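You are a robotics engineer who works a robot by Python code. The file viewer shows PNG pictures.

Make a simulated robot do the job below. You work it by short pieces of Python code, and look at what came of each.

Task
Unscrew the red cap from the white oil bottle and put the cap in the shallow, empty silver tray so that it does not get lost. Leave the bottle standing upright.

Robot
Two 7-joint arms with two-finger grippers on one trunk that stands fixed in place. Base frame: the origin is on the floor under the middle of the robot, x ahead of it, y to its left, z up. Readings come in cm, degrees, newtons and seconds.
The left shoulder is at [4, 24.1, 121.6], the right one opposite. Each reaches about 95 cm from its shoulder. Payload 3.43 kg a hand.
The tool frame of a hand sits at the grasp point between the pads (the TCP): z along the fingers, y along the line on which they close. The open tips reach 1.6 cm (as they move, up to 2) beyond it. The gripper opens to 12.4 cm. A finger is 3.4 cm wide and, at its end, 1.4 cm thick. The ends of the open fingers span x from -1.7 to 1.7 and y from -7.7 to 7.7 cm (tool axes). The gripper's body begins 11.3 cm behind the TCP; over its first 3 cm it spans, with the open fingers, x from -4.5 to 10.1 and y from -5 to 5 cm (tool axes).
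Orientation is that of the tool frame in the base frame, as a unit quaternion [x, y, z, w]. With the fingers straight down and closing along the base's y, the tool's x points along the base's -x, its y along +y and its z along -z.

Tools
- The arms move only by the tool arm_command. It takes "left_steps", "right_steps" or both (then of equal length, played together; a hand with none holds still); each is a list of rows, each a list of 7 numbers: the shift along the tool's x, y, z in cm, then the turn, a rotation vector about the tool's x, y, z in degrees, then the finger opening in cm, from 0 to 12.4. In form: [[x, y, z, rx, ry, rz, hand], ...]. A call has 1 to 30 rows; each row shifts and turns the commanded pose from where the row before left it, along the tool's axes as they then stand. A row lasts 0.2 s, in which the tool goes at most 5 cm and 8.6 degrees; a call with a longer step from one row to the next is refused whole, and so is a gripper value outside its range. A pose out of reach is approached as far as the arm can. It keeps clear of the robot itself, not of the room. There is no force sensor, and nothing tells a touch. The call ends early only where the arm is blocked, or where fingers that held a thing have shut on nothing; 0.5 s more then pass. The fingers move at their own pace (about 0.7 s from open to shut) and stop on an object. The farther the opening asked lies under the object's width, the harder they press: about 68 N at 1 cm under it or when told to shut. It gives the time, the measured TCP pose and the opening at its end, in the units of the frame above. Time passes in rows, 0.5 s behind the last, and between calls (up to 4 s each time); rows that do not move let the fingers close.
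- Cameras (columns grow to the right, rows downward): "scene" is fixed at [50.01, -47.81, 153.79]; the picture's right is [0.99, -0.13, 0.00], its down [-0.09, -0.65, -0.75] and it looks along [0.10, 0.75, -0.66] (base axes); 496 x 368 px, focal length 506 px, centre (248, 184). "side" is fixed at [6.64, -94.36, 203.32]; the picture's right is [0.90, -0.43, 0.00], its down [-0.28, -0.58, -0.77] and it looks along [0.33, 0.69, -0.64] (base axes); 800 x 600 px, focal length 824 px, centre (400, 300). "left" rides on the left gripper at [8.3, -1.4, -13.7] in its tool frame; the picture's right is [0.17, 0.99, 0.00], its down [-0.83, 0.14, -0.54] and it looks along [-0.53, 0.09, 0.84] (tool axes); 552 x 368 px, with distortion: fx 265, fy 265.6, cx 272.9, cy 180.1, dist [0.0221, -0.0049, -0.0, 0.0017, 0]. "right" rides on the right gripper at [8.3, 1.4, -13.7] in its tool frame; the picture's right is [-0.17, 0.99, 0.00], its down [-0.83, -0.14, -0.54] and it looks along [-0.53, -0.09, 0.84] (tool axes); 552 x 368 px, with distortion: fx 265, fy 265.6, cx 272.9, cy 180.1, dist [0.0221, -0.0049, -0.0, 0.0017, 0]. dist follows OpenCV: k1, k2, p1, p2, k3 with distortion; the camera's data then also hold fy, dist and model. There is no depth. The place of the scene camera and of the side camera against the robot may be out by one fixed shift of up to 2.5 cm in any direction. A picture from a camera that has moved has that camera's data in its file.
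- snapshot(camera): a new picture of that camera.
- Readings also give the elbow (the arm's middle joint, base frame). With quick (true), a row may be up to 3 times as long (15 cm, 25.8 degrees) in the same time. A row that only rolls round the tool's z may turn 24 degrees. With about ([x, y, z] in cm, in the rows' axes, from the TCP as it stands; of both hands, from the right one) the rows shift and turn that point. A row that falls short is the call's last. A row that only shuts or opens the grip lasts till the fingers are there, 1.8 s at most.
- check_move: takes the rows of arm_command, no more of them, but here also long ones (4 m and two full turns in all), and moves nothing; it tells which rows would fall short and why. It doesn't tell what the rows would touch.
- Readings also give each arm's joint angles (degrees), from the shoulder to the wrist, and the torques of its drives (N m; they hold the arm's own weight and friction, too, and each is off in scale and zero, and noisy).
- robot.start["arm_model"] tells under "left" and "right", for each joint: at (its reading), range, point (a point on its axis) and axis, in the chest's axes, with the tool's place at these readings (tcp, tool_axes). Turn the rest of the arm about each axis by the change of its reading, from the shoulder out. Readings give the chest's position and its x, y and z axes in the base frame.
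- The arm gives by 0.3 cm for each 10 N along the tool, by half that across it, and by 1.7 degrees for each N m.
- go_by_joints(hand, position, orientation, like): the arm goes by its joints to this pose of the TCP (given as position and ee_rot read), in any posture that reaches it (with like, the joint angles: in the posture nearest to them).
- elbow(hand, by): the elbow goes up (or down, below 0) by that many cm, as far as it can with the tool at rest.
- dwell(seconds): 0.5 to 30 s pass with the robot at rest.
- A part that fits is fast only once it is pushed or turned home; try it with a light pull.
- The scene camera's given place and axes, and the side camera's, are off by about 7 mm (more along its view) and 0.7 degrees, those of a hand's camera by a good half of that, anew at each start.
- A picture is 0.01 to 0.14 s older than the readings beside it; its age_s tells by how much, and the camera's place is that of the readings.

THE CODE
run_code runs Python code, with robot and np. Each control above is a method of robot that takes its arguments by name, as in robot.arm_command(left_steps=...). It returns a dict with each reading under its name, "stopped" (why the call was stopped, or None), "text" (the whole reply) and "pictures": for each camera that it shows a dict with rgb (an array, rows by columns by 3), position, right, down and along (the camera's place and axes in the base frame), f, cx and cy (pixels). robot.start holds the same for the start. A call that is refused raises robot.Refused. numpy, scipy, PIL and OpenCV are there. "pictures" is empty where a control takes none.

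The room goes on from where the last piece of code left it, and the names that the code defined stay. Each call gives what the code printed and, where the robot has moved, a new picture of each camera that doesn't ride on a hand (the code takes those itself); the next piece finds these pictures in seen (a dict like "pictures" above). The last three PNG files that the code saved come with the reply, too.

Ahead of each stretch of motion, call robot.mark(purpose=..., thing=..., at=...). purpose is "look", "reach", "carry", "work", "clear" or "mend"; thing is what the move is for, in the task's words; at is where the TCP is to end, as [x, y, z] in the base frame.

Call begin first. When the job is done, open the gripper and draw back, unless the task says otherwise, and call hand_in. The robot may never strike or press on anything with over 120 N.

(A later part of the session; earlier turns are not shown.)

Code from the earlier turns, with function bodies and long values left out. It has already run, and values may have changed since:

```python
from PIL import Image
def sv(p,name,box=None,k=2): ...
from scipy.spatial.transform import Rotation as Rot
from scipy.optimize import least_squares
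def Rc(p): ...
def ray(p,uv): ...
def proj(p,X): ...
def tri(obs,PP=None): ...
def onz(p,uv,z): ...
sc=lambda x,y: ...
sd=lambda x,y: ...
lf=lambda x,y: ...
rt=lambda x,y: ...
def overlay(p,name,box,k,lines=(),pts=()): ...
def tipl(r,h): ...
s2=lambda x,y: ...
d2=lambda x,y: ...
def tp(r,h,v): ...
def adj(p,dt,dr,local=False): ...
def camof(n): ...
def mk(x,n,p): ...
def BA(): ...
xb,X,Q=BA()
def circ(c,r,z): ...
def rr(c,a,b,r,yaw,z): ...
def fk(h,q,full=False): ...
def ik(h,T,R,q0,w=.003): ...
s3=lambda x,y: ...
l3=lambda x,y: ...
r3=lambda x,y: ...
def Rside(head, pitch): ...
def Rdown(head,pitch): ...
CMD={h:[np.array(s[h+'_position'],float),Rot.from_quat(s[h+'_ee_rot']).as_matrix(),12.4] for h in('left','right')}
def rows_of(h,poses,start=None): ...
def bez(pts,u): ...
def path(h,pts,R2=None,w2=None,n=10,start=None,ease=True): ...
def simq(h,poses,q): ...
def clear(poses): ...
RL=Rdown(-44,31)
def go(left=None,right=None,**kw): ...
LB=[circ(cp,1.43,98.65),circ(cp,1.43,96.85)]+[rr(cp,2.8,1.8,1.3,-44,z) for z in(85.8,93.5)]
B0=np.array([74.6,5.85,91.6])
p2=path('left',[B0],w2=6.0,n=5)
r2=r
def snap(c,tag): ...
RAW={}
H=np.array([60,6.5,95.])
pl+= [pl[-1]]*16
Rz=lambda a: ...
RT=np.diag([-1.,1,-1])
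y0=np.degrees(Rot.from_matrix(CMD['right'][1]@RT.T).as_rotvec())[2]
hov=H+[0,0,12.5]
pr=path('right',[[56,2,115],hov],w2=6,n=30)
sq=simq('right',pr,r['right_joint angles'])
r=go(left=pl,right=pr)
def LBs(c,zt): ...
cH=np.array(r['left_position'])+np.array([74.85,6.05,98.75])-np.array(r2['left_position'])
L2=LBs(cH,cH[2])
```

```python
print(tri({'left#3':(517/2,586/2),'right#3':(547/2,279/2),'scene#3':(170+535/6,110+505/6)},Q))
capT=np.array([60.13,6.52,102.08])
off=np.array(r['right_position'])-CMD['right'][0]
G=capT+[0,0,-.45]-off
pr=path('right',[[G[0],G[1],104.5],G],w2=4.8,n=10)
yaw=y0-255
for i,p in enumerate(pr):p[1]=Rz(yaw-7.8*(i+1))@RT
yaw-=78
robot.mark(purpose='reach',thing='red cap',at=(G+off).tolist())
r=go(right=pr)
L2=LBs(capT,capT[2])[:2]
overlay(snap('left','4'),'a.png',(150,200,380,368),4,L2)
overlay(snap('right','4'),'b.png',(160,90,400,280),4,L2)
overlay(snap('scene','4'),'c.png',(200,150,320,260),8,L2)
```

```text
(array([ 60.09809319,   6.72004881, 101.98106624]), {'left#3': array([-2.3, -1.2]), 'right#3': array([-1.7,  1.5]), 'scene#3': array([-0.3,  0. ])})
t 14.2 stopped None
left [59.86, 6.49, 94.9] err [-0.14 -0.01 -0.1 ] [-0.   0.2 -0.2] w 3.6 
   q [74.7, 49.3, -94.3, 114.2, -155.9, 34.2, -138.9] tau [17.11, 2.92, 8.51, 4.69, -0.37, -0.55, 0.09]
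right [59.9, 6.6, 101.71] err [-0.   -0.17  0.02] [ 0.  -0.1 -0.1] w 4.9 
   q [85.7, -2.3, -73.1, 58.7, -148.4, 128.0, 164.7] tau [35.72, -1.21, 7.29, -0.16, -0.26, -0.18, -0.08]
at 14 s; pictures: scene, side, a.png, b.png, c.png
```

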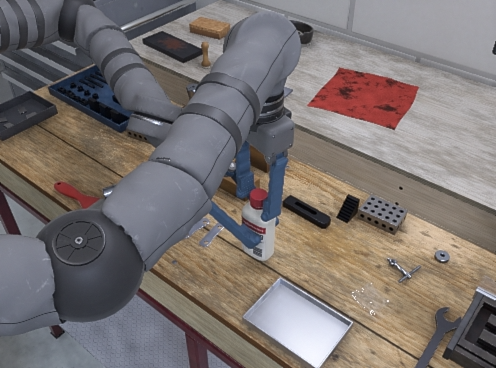

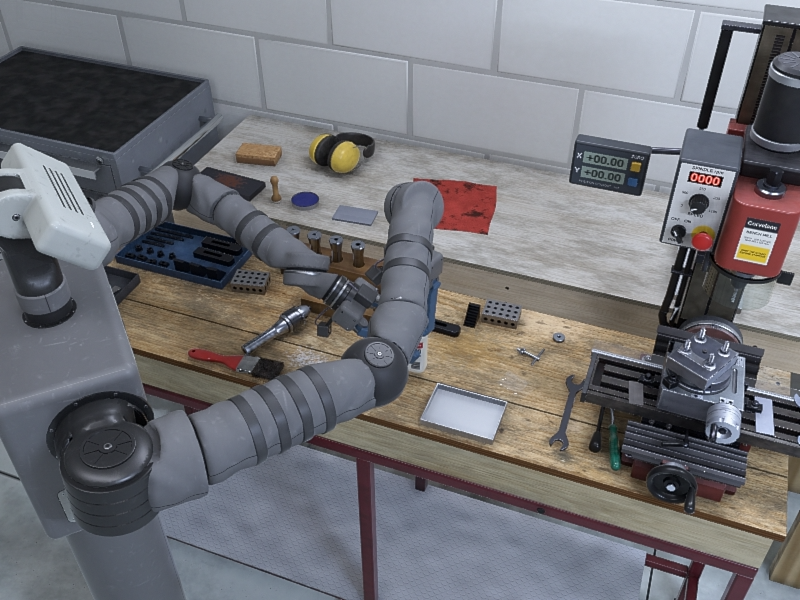

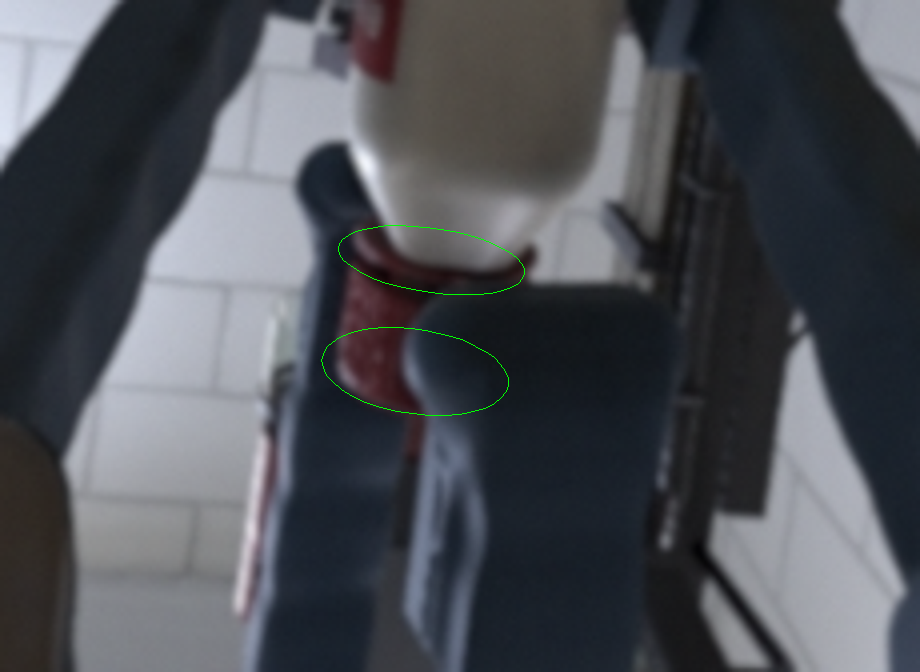

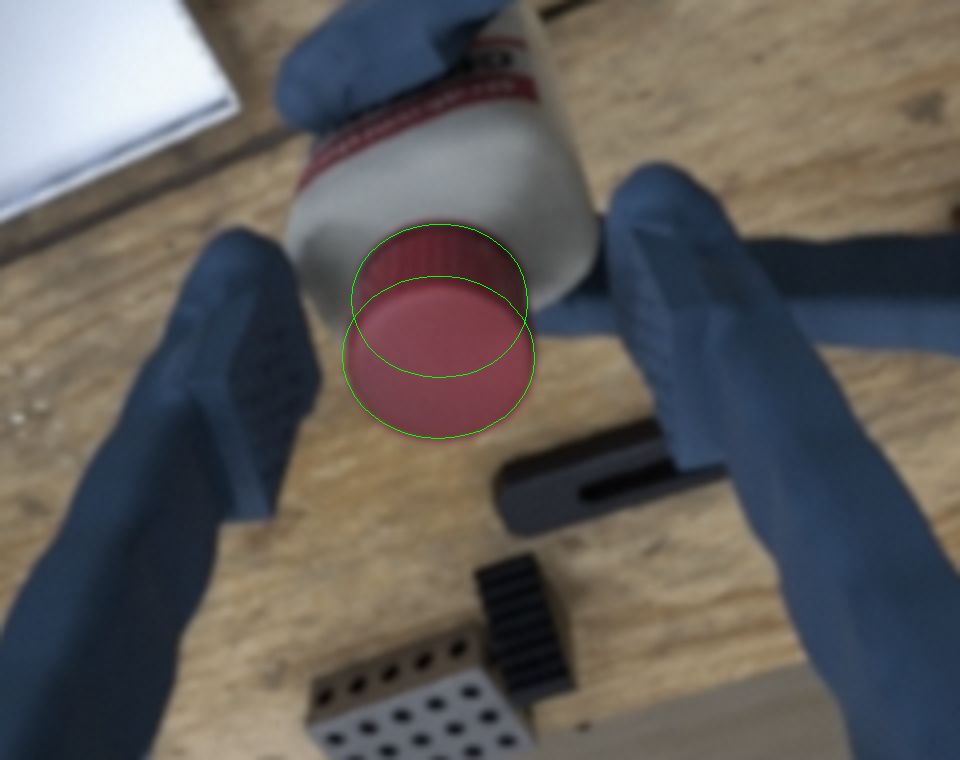

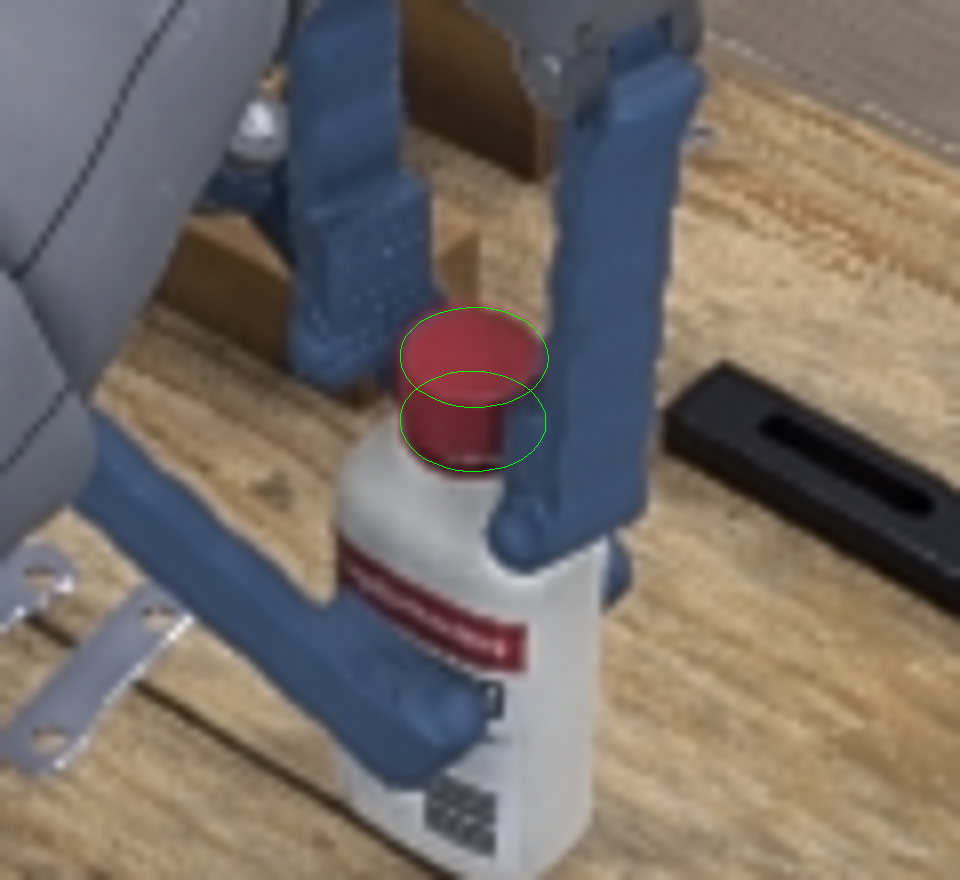

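```python
G=CMD['right'][0]+[.26,-.16,-.05]
Rr=CMD['right'][1]
Lh=[CMD['left'][0],CMD['left'][1],2.5]
r=go(right=[[G,Rr,4.0],[G,Rr,1.7]],left=[Lh,Lh]);r5=r
overlay(snap('right','5'),'a.png',(190,110,350,230),6)
snap('left','5');snap('scene','5')
assert 2.3<r['right_width']<3.2
robot.mark(purpose='work',thing='red cap',at=[60.15,6.45,102.0])
pr=[];
for i,d in enumerate([3,5,7,8.4,8.4,8.4,8.4,8.4,8.4,8.4]):
    yaw+=d;G=G+[0,0,d*.3/360];pr.append([G,Rz(yaw)@RT,1.7])
r=go(right=pr)
overlay(snap('right','6'),'b.png',(190,110,350,230),6)
overlay(snap('left','6'),'c.png',(150,130,380,368),4)
```

```text
t 15.1 stopped None
left [59.91, 6.5, 94.86] err [-0.09  0.   -0.14] [-0.   0.5 -0.3] w 3.6 
   q [74.9, 49.2, -94.5, 114.1, -155.6, 34.2, -139.0] tau [17.22, 3.16, 9.05, 5.27, -0.44, -0.79, 0.1]
right [60.22, 6.66, 101.59] err [ 0.06  0.05 -0.05] [ 0.   0.  -0.1] w 2.6 
   q [85.9, -2.4, -73.2, 57.9, -148.3, 127.9, 164.2] tau [36.52, -0.15, 6.81, 0.01, -0.29, -0.21, 0.03]
t 18.1 stopped None
left [60.27, 6.62, 95.03] err [0.27 0.12 0.03] [-0.3  0.4  0.6] w 3.6 
   q [74.3, 49.1, -93.8, 114.0, -156.7, 34.9, -138.3] tau [16.65, 1.63, 7.61, 7.43, -0.1, -1.41, -0.23]
right [60.03, 6.57, 101.68] err [-0.13 -0.04 -0.02] [ 0.3  0.8 -0.5] w 2.46 
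   q [91.2, -1.1, -83.4, 58.0, -131.9, 118.6, 97.1] tau [37.13, 1.24, 7.81, -1.98, -1.74, -1.94, -0.57]
at 18 s; pictures: scene, side, a.png, b.png, c.png
```

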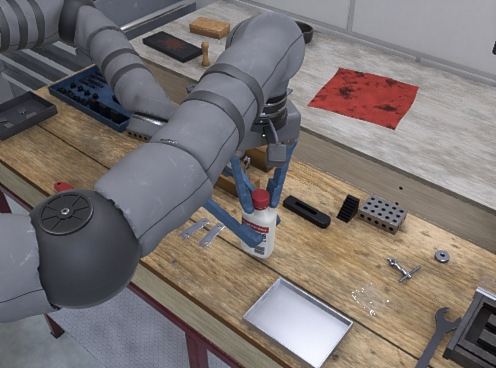

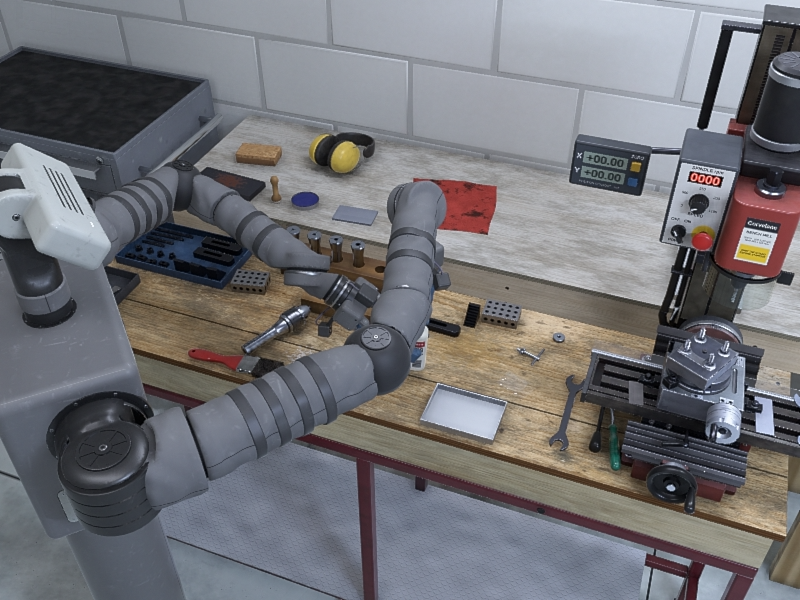

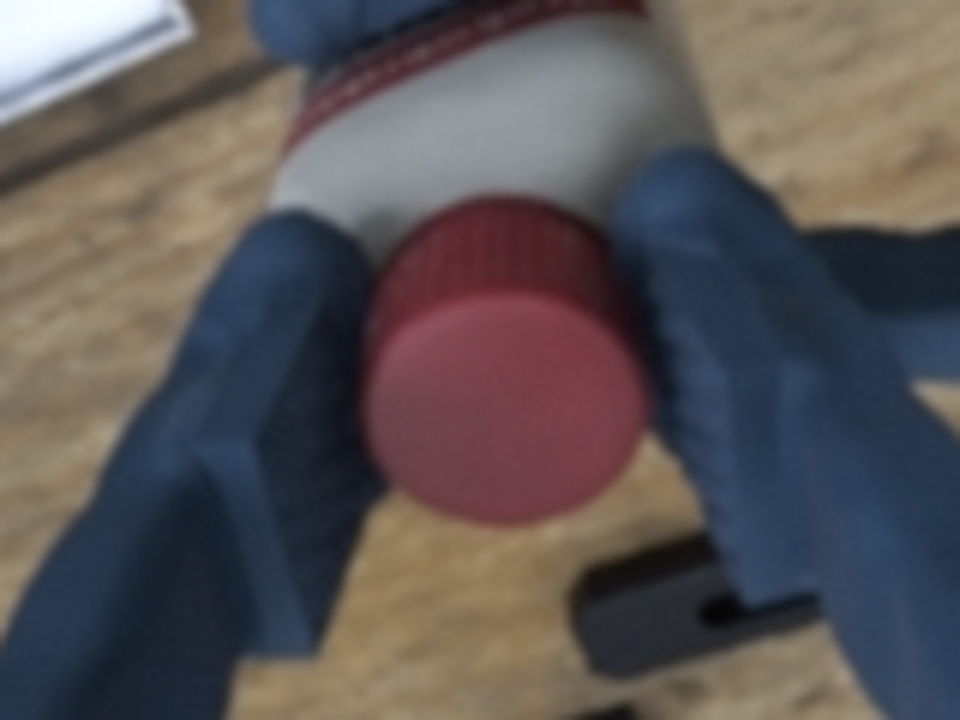

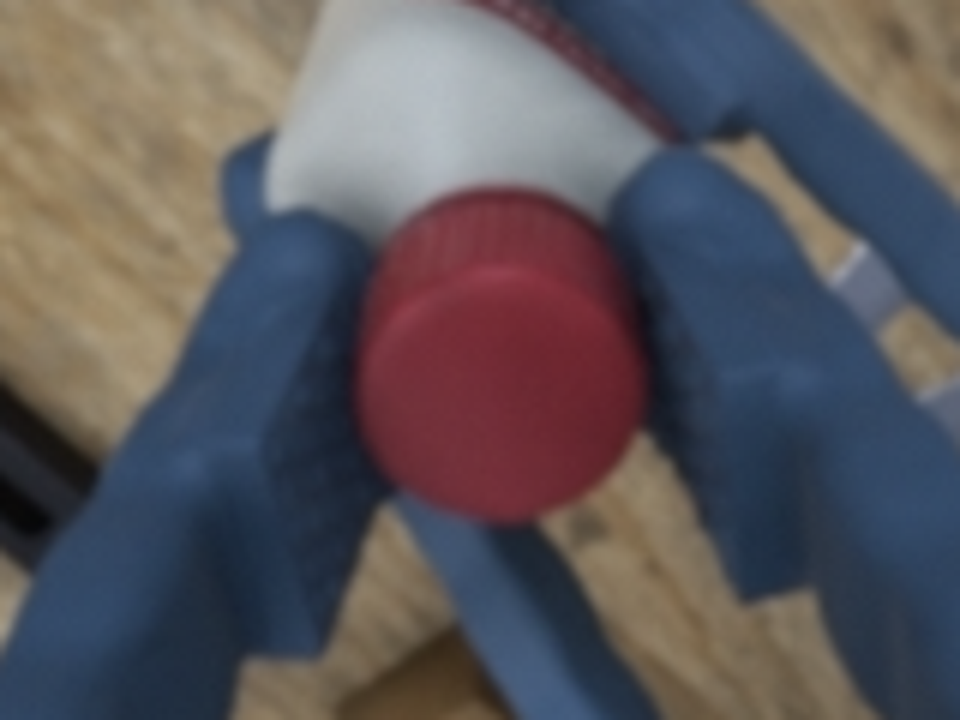

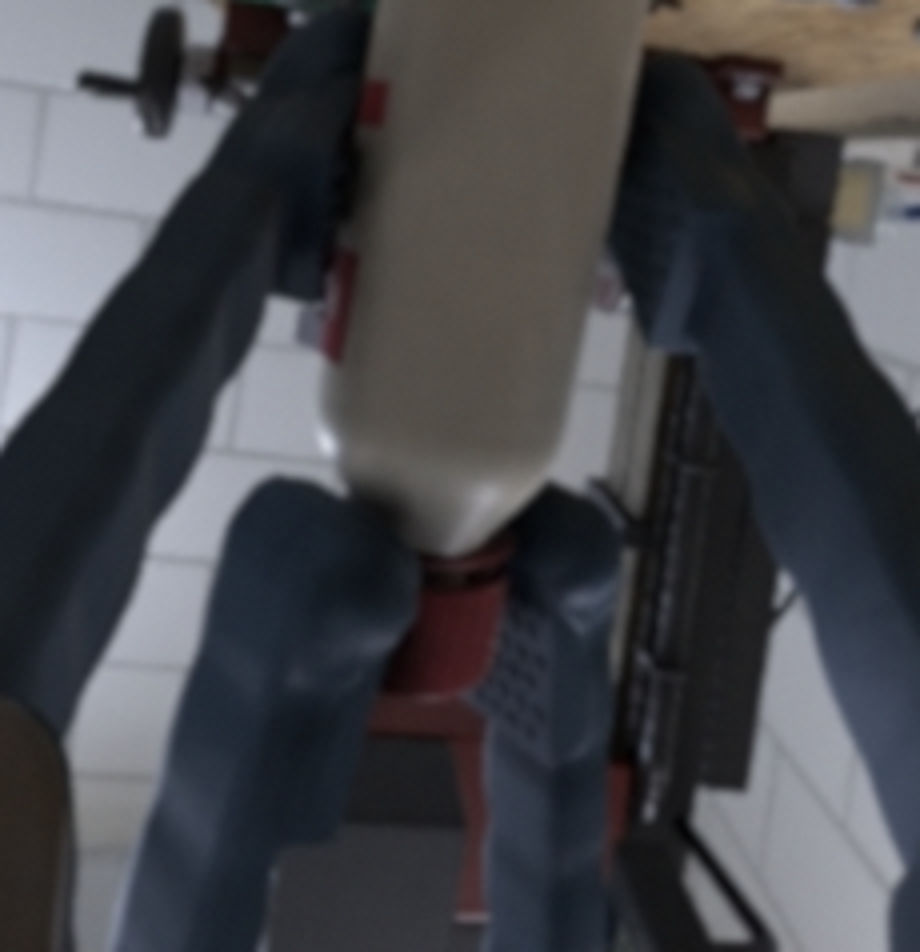

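```python
snap('scene','6');snap('side','6')
def multi(names,box,k,fn,rot=0):
    ims=[Image.fromarray(Q[n]['rgb']).crop(box) for n in names];ims=[i.resize((i.width*k,i.height*k),Image.BICUBIC).rotate(rot) for i in ims]
    W=Image.new('RGB',(sum(i.width for i in ims),ims[0].height));x=0
    for i in ims:W.paste(i,(x,0));x+=i.width
    W.save(fn)
multi(['scene#4','scene#5','scene#6'],(225,160,295,270),7,'a.png')
multi(['left#3','left#5','left#6'],(200,40,350,368),3,'b.png',180)
multi(['right#5','right#6'],(170,50,370,260),3,'c.png')
```

```text
at 18 s; pictures: a.png, b.png, c.png
```

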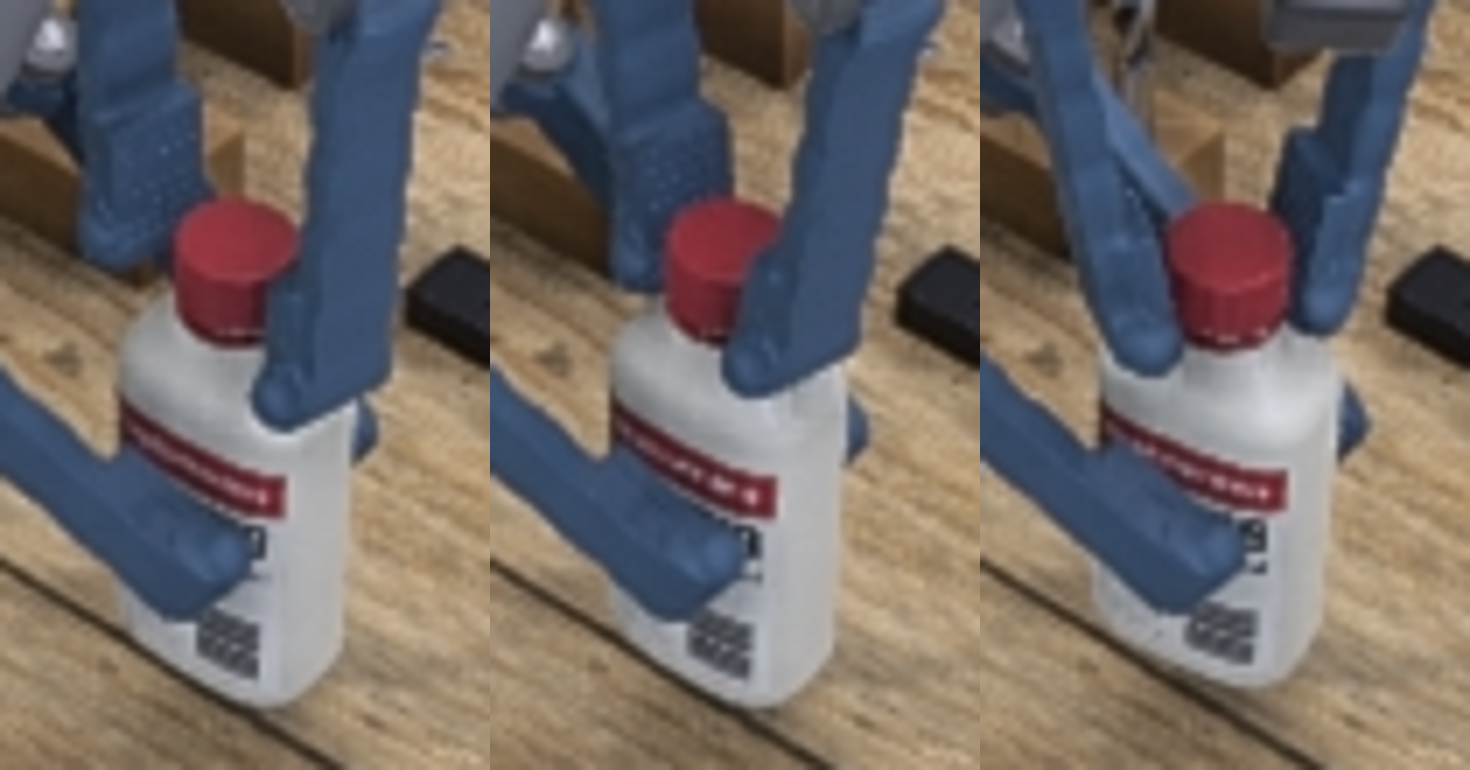

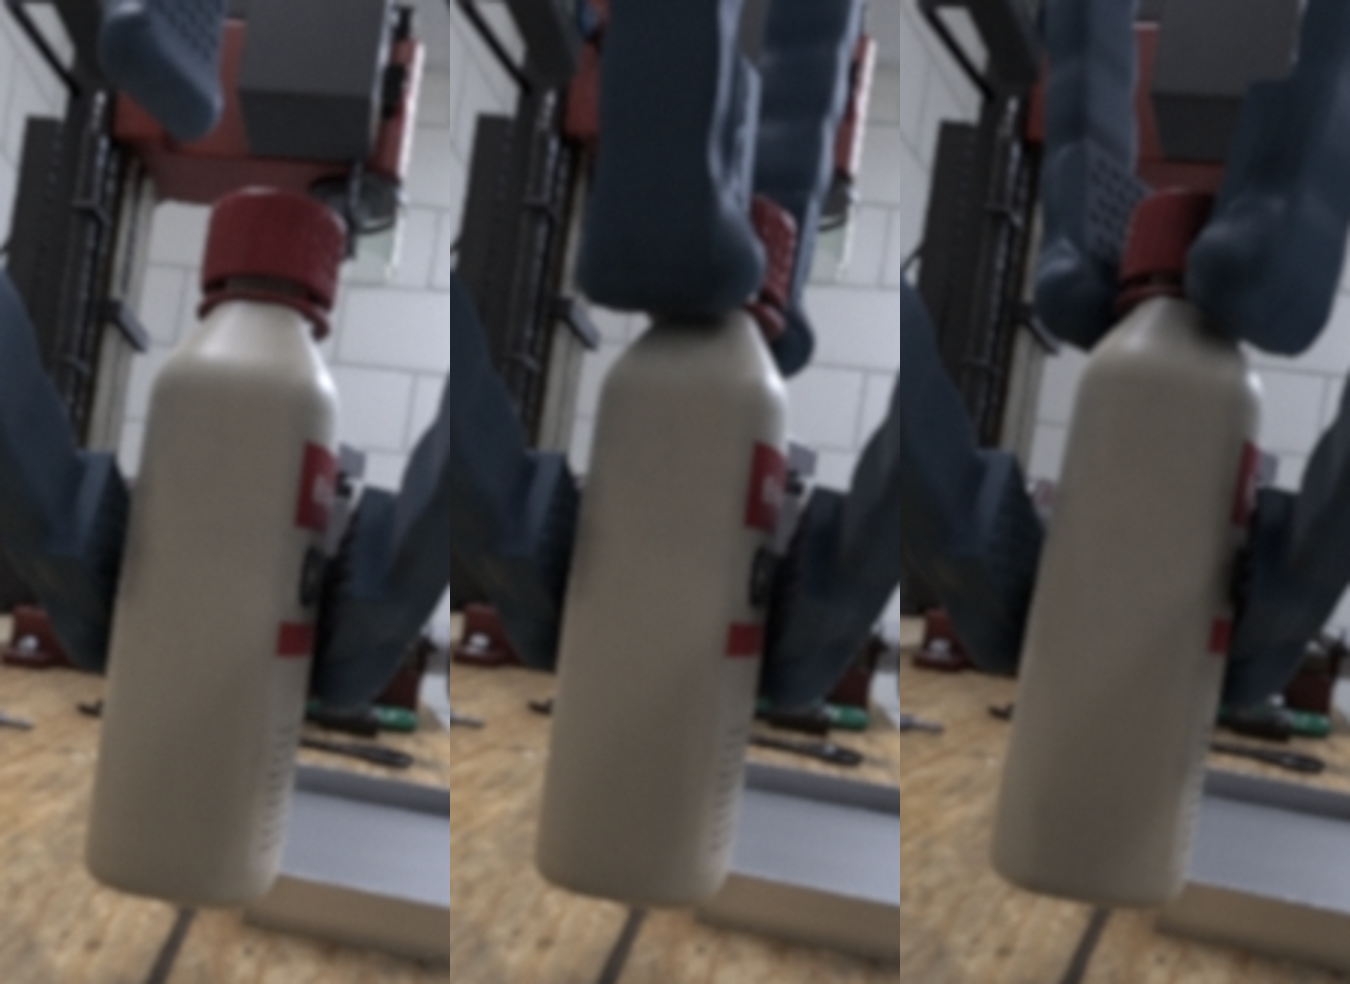

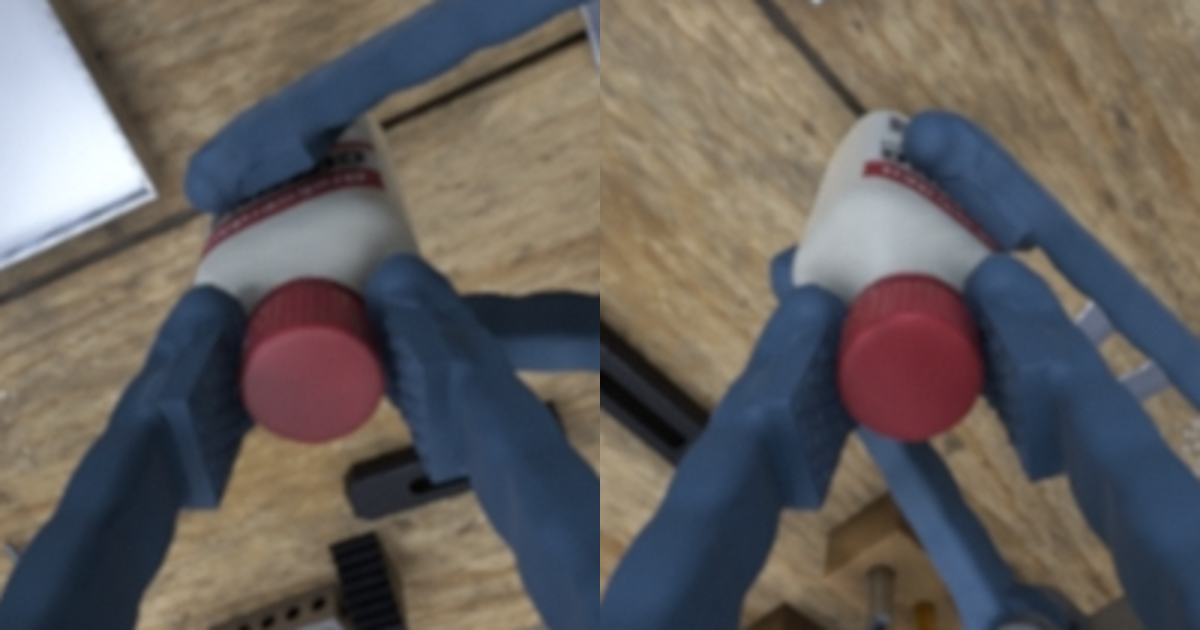

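```python
def avg(c,tag,n=6):
    ims=[robot.snapshot(camera=c)['pictures'][c]['rgb'].astype(float) for _ in range(n)]
    q=snap(c,tag);q['rgb']=np.mean(ims,0).round().astype(np.uint8);return q
def multi(names,box,k,fn,rot=0,g=1.):
    ims=[Image.fromarray((255*(Q[n]['rgb']/255.)**g).astype(np.uint8)).crop(box) for n in names];ims=[i.resize((i.width*k,i.height*k),Image.BICUBIC).rotate(rot) for i in ims]
    W=Image.new('RGB',(sum(i.width for i in ims),ims[0].height));x=0
    for i in ims:W.paste(i,(x,0));x+=i.width
    W.save(fn)
avg('left','6');avg('scene','6');avg('right','6')
multi(['left#3','left#5','left#6'],(215,235,310,315),6,'a.png',180,.55)
multi(['scene#3','scene#6'],(235,180,285,225),14,'b.png',0,.8)
multi(['right#5','right#6'],(240,130,310,205),10,'c.png',0,.6)
rr_=robot.snapshot(camera='left');print(rr_['text'])
```

```text
taken
at 18 s; pictures: a.png, b.png, c.png
```

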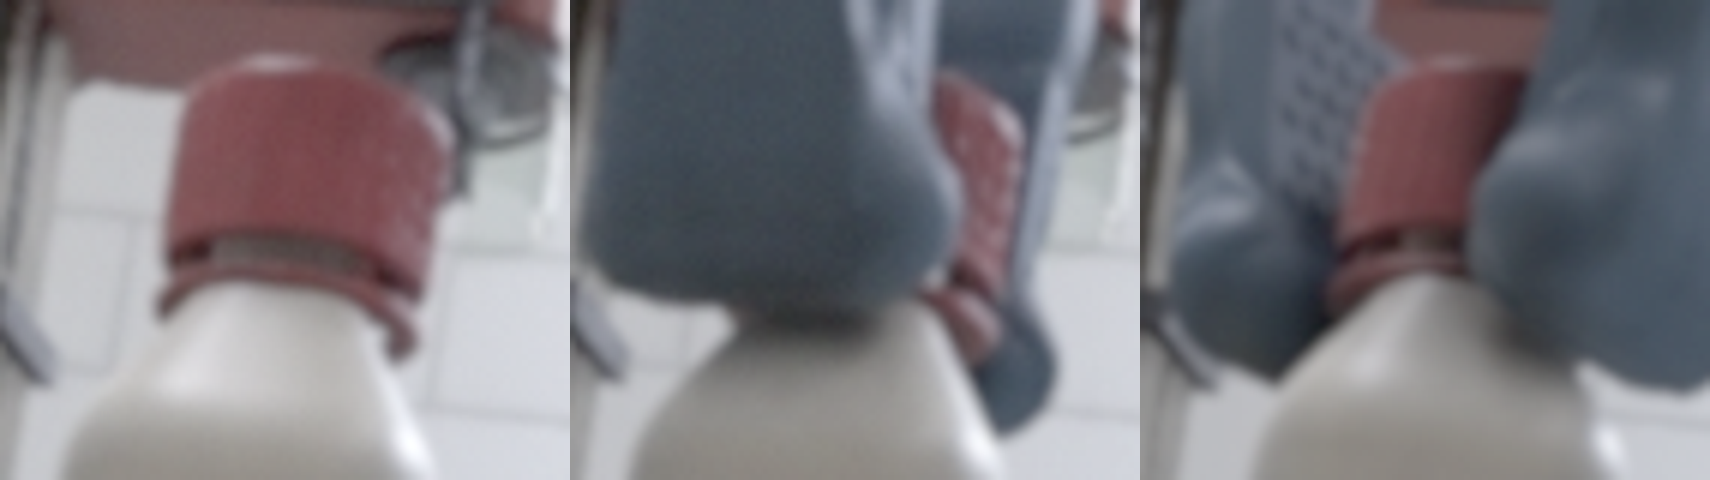

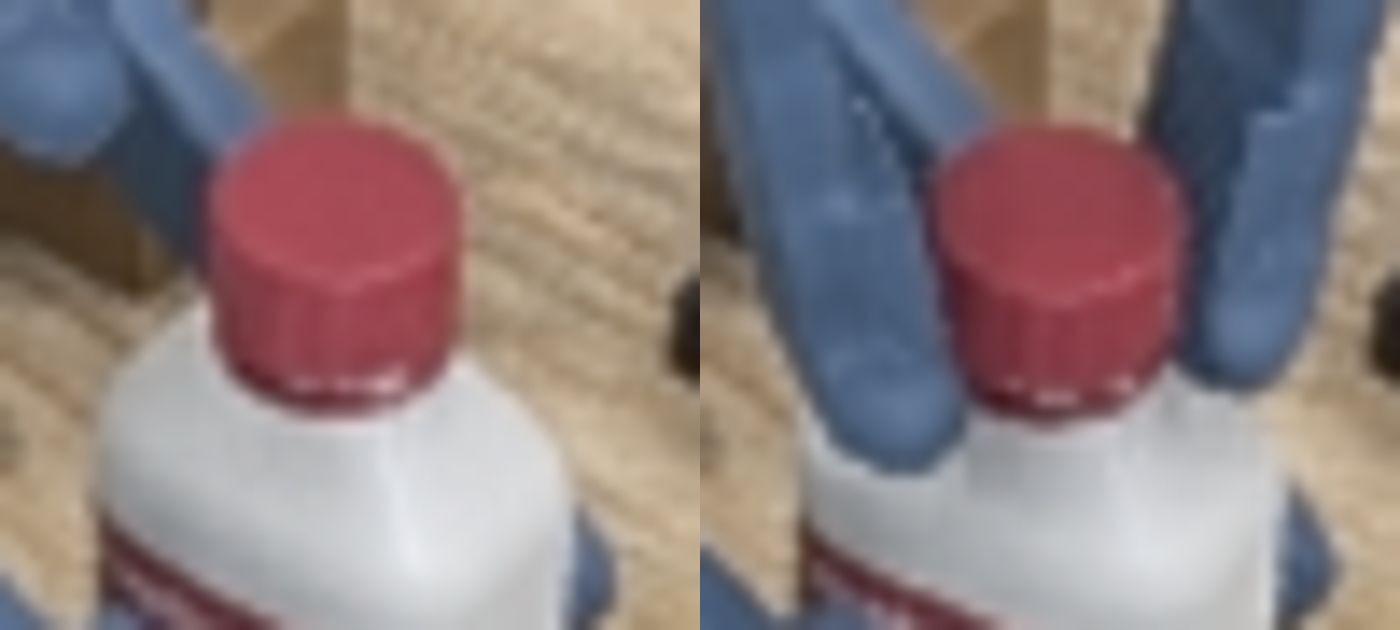

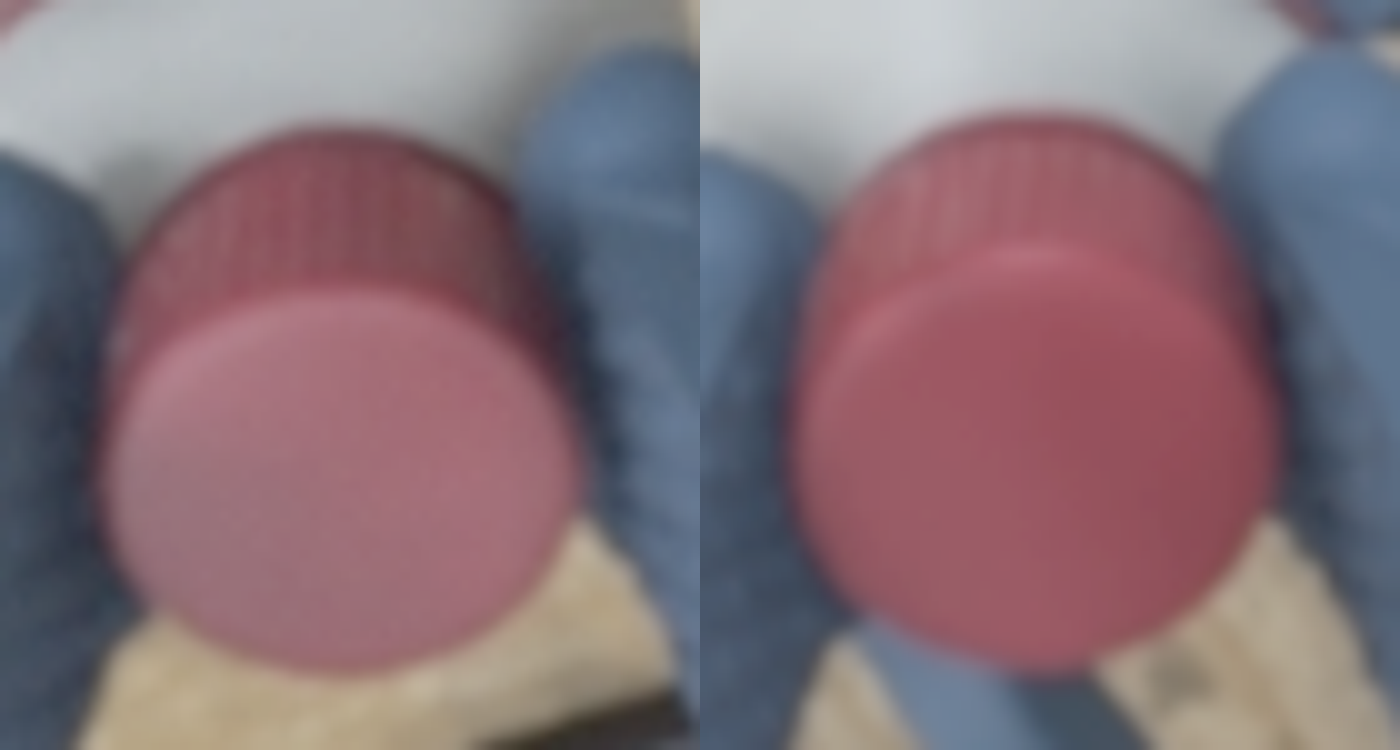

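```python
robot.mark(purpose='mend',thing='red cap',at=(G+[0,0,.6]).tolist())
pr=[[G,Rz(yaw)@RT,4.8]]
for d in [5,8.4,8.4,8.4,8.4,8.4,8.4,8.4,5]:
    yaw-=d;G=G+[0,0,.55/9];pr.append([G,Rz(yaw)@RT,4.8])
r=go(right=pr);r7=r
avg('left','7');avg('scene','7');avg('right','7')
multi(['left#3','left#6','left#7'],(200,40,350,368),3,'a.png',180,.7)
multi(['scene#3','scene#6','scene#7'],(225,160,295,270),7,'b.png')
overlay(Q['right#7'],'c.png',(160,70,400,260),4,L2)
```

```text
t 21.3 stopped None
left [59.86, 6.47, 94.95] err [-0.14 -0.03 -0.05] [-0.   0.3 -0.4] w 3.6 
   q [74.8, 49.3, -94.4, 114.1, -155.8, 34.2, -139.0] tau [17.39, 3.08, 8.43, 4.63, -0.34, -0.62, 0.07]
right [60.23, 6.59, 102.17] err [ 0.07 -0.02 -0.08] [ 0.2  0.1 -0.1] w 4.83 
   q [87.2, -2.0, -74.6, 57.9, -145.5, 126.7, 160.2] tau [35.53, -0.6, 7.07, 0.17, -0.22, -0.1, 0.0]
at 21 s; pictures: scene, side, a.png, b.png, c.png
```

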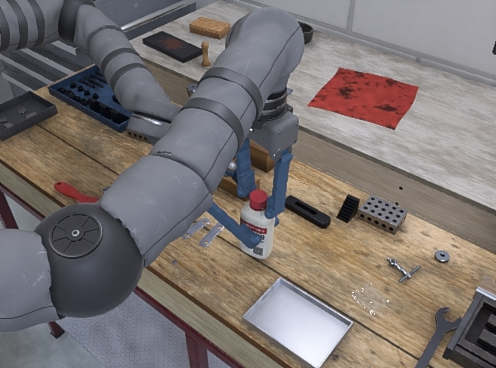

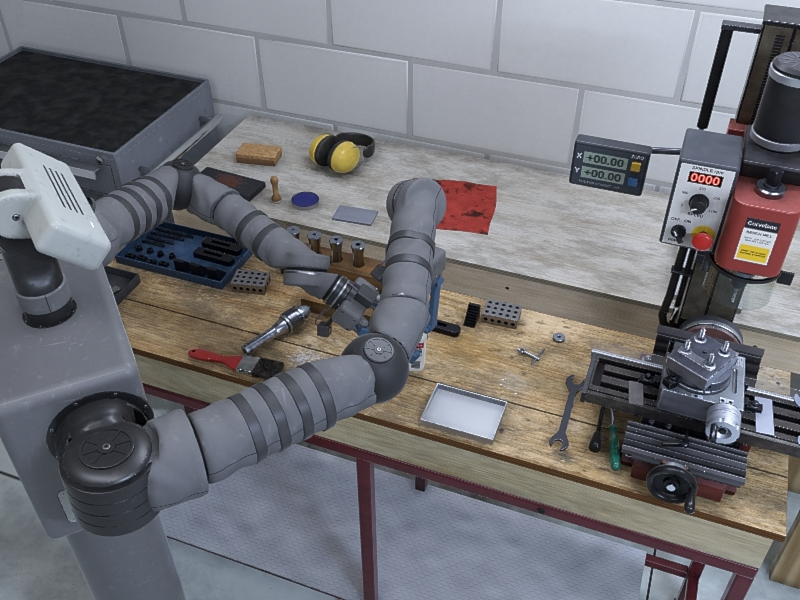

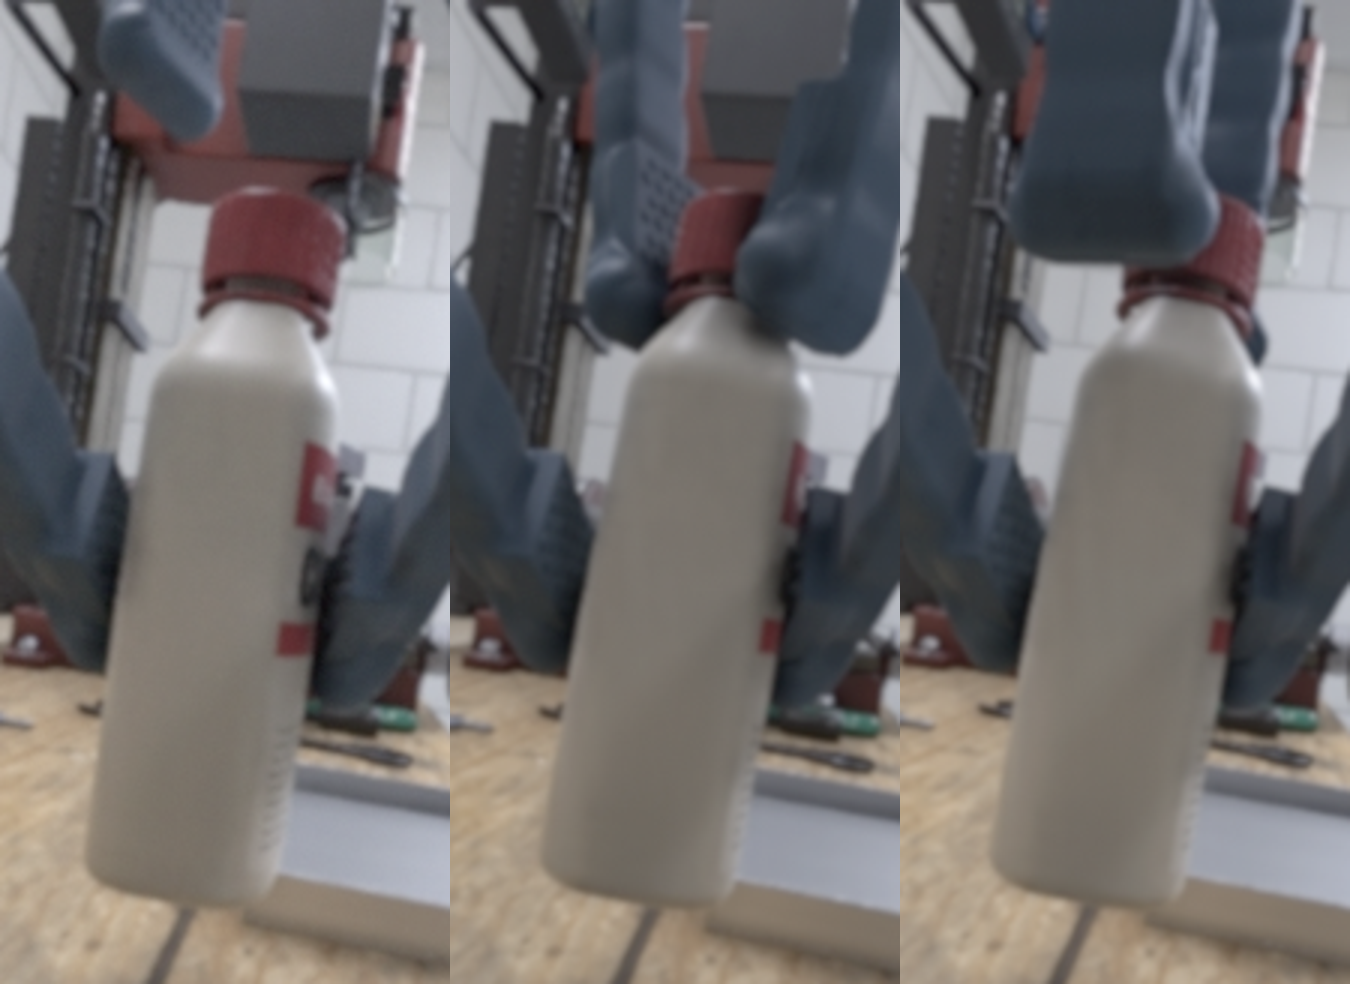

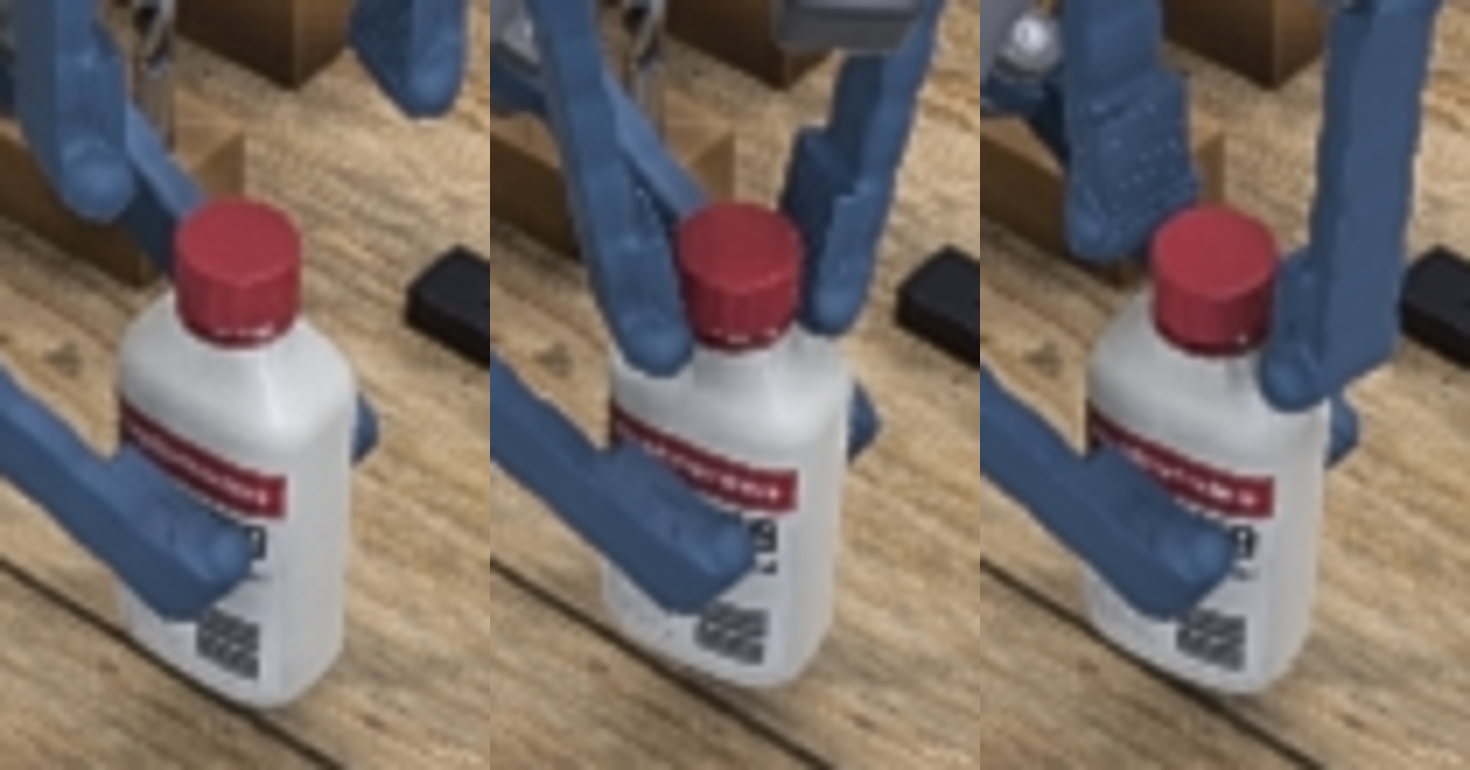

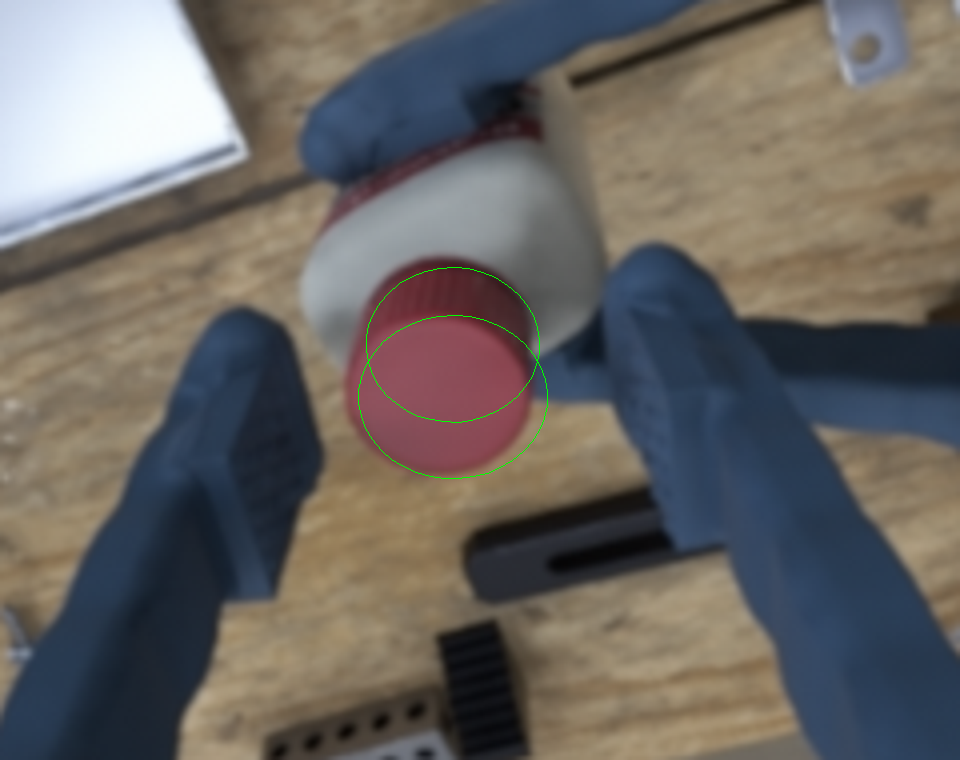

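```python
S7=lambda x,y:(225+x/7,160+y/7); L7=lambda x,y:(350-x/3,368-y/3); R4=lambda x,y:(160+x/4,90+y/4); R7=lambda x,y:(160+x/4,70+y/4)
ax=np.array([np.cos(np.radians(-44)),np.sin(np.radians(-44)),0]);nr=np.array([ax[1],-ax[0],0])
def onpl(p,uv,X0,n):
    o,d=ray(p,uv);return o+d*((X0-o)@n)/(d@n)
F=[]
c0=np.array([60.13,6.55,102.05])
F.append((onz(Q['scene#3'],S7(237,241),c0[2]),'scene',S7(233,250)))
F.append((onpl(Q['scene#3'],S7(285,480),c0+1.2*nr,nr),'scene',S7(293,478)))
F.append((onpl(Q['scene#3'],S7(228,645),c0+1.75*nr,nr),'scene',S7(230,637)))
F.append((onpl(Q['scene#3'],S7(265,706),c0+1.2*nr,nr),'scene',S7(266,692)))
F.append((onpl(Q['left#3'],L7(305,442),c0-2.4*ax,ax),'left',L7(343,440)))
F.append((onpl(Q['left#3'],L7(279,638),c0-2.4*ax,ax),'left',L7(310,636)))
F.append((onpl(Q['left#3'],L7(265,320),c0,ax),'left',L7(286,319)))
F.append((onpl(Q['left#3'],L7(183,895),c0-1.9*ax,ax),'left',L7(189,896)))
F.append((onz(Q['right#4'],R4(438,360),c0[2]),'right',R7(441,395)))
F.append((onz(Q['right#4'],R4(541,103),c0[2]-5.2),'right',R7(545,140)))
F.append((onz(Q['right#4'],R4(298,191),c0[2]-5.2),'right',R7(322,233)))
def f(x): return np.concatenate([proj(Q[c+'#7'],c0+x[:3]+Rot.from_rotvec(np.radians(x[3:])).apply(Y-c0))[0]-uv for Y,c,uv in F])
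S=least_squares(f,np.zeros(6));print(S.x.round(2),S.fun.round(1));xf=S.x
multi(['left#3','left#7'],(215,235,310,315),8,'a.png',180,.55)
```

```text
[-0.22 -0.35  0.18  3.62  0.1   8.97] [-0.6 -0.5 -0.6 -0.6 -0.5 -0.6 -0.6 -1.   0.8 -0.1  1.   0.4  1.1  0.3
 -1.1 -0.4 -0.9 -2.1  1.  -0.7 -2.1  1.7]
at 21 s; pictures: a.png
```

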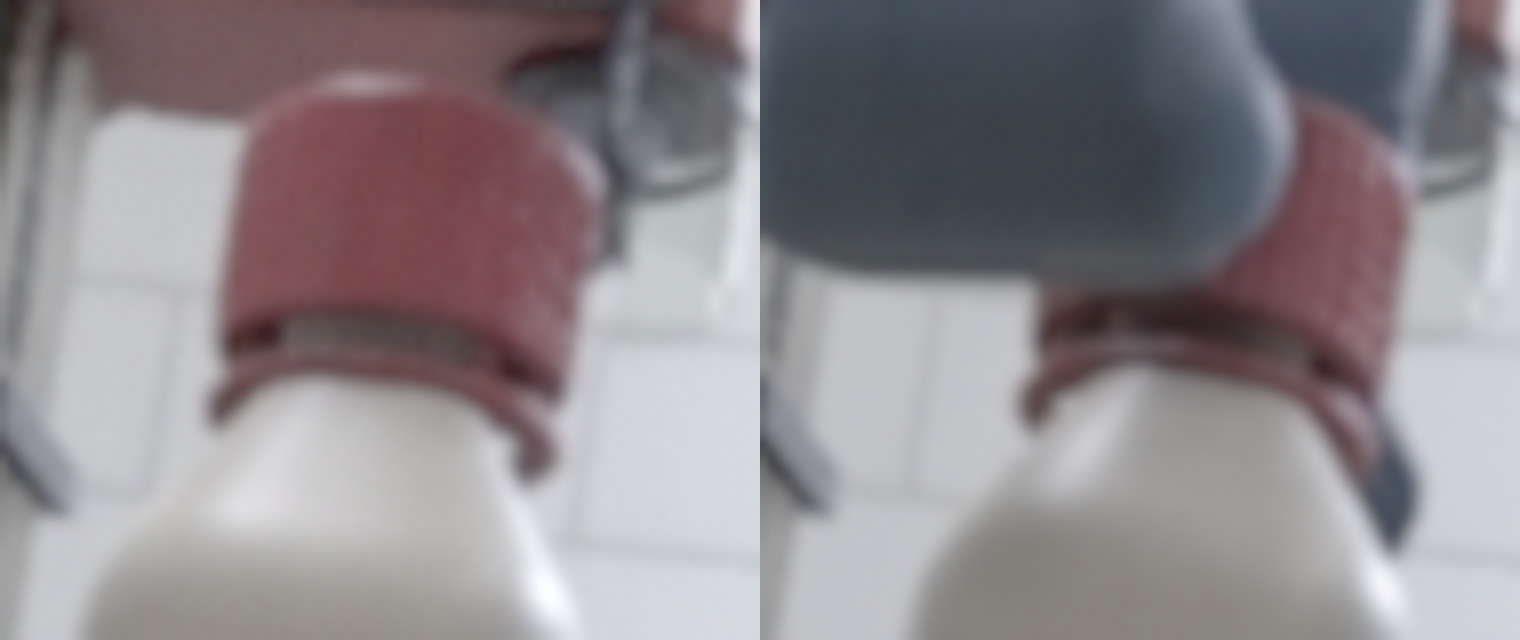

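```python
cN=np.array([60.0,6.3,102.15])
dR=Rot.from_rotvec(np.radians([-3.0,-.6,0])).as_matrix()
TL=cN+[.17,.27,0]+dR@(CMD['left'][0]-cN);RL2=dR@CMD['left'][1]
pl=path('left',[TL],RL2,2.3,n=3);pl.append(pl[-1])
Rr=Rz(yaw)@RT
pr=[[G,Rr,4.4],[G,Rr,4.0],[G,Rr,3.6],[G,Rr,0.]]
robot.mark(purpose='mend',thing='red cap',at=G.tolist())
r=go(left=pl,right=pr);r8=r
avg('left','8');avg('scene','8');avg('right','8')
assert 2.3<r['right_width']<3.2
robot.mark(purpose='work',thing='red cap',at=(G+[0,0,.3]).tolist())
pr=[]
for d in [3,5,7,8.4,8.4,8.4,8.4,8.4]:
    yaw+=d;G=G+[0,0,d*.3/360];pr.append([G,Rz(yaw)@RT,0.])
r=go(right=pr);r9=r
avg('left','9');avg('scene','9');avg('right','9')
multi(['left#7','left#8','left#9'],(200,40,350,368),3,'a.png',180,.7)
multi(['scene#7','scene#8','scene#9'],(225,160,295,270),7,'b.png')
multi(['right#8','right#9'],(220,110,330,215),7,'c.png',0,.6)
```

```text
t 23.0 stopped None
left [60.15, 6.47, 95.05] err [-0.09  0.07  0.05] [-0.2  0.2 -0.2] w 3.6 
   q [71.7, 49.8, -92.0, 113.4, -157.4, 30.6, -136.6] tau [16.56, 3.79, 8.25, 5.02, -0.32, -0.51, 0.07]
right [60.22, 6.6, 102.15] err [ 0.06 -0.01 -0.1 ] [ 0.2  0.1 -0.4] w 2.73 
   q [87.2, -2.0, -74.6, 58.0, -145.5, 126.7, 160.2] tau [35.91, 0.03, 7.73, -0.6, -0.17, -0.16, -0.06]
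t 25.1 stopped None
left [60.18, 6.42, 94.97] err [-0.06  0.02 -0.03] [-0.   0.5 -0.2] w 3.6 
   q [72.0, 49.6, -92.2, 113.3, -157.2, 31.1, -136.6] tau [16.04, 3.48, 7.2, 5.82, -0.12, -0.74, -0.02]
right [60.09, 6.59, 102.12] err [-0.07 -0.02 -0.18] [0.5 0.3 0.2] w 2.73 
   q [90.8, -1.3, -81.4, 57.8, -134.6, 120.6, 106.9] tau [38.28, 1.54, 7.26, -1.31, -1.27, -0.98, -0.16]
at 25 s; pictures: scene, side, a.png, b.png, c.png
```

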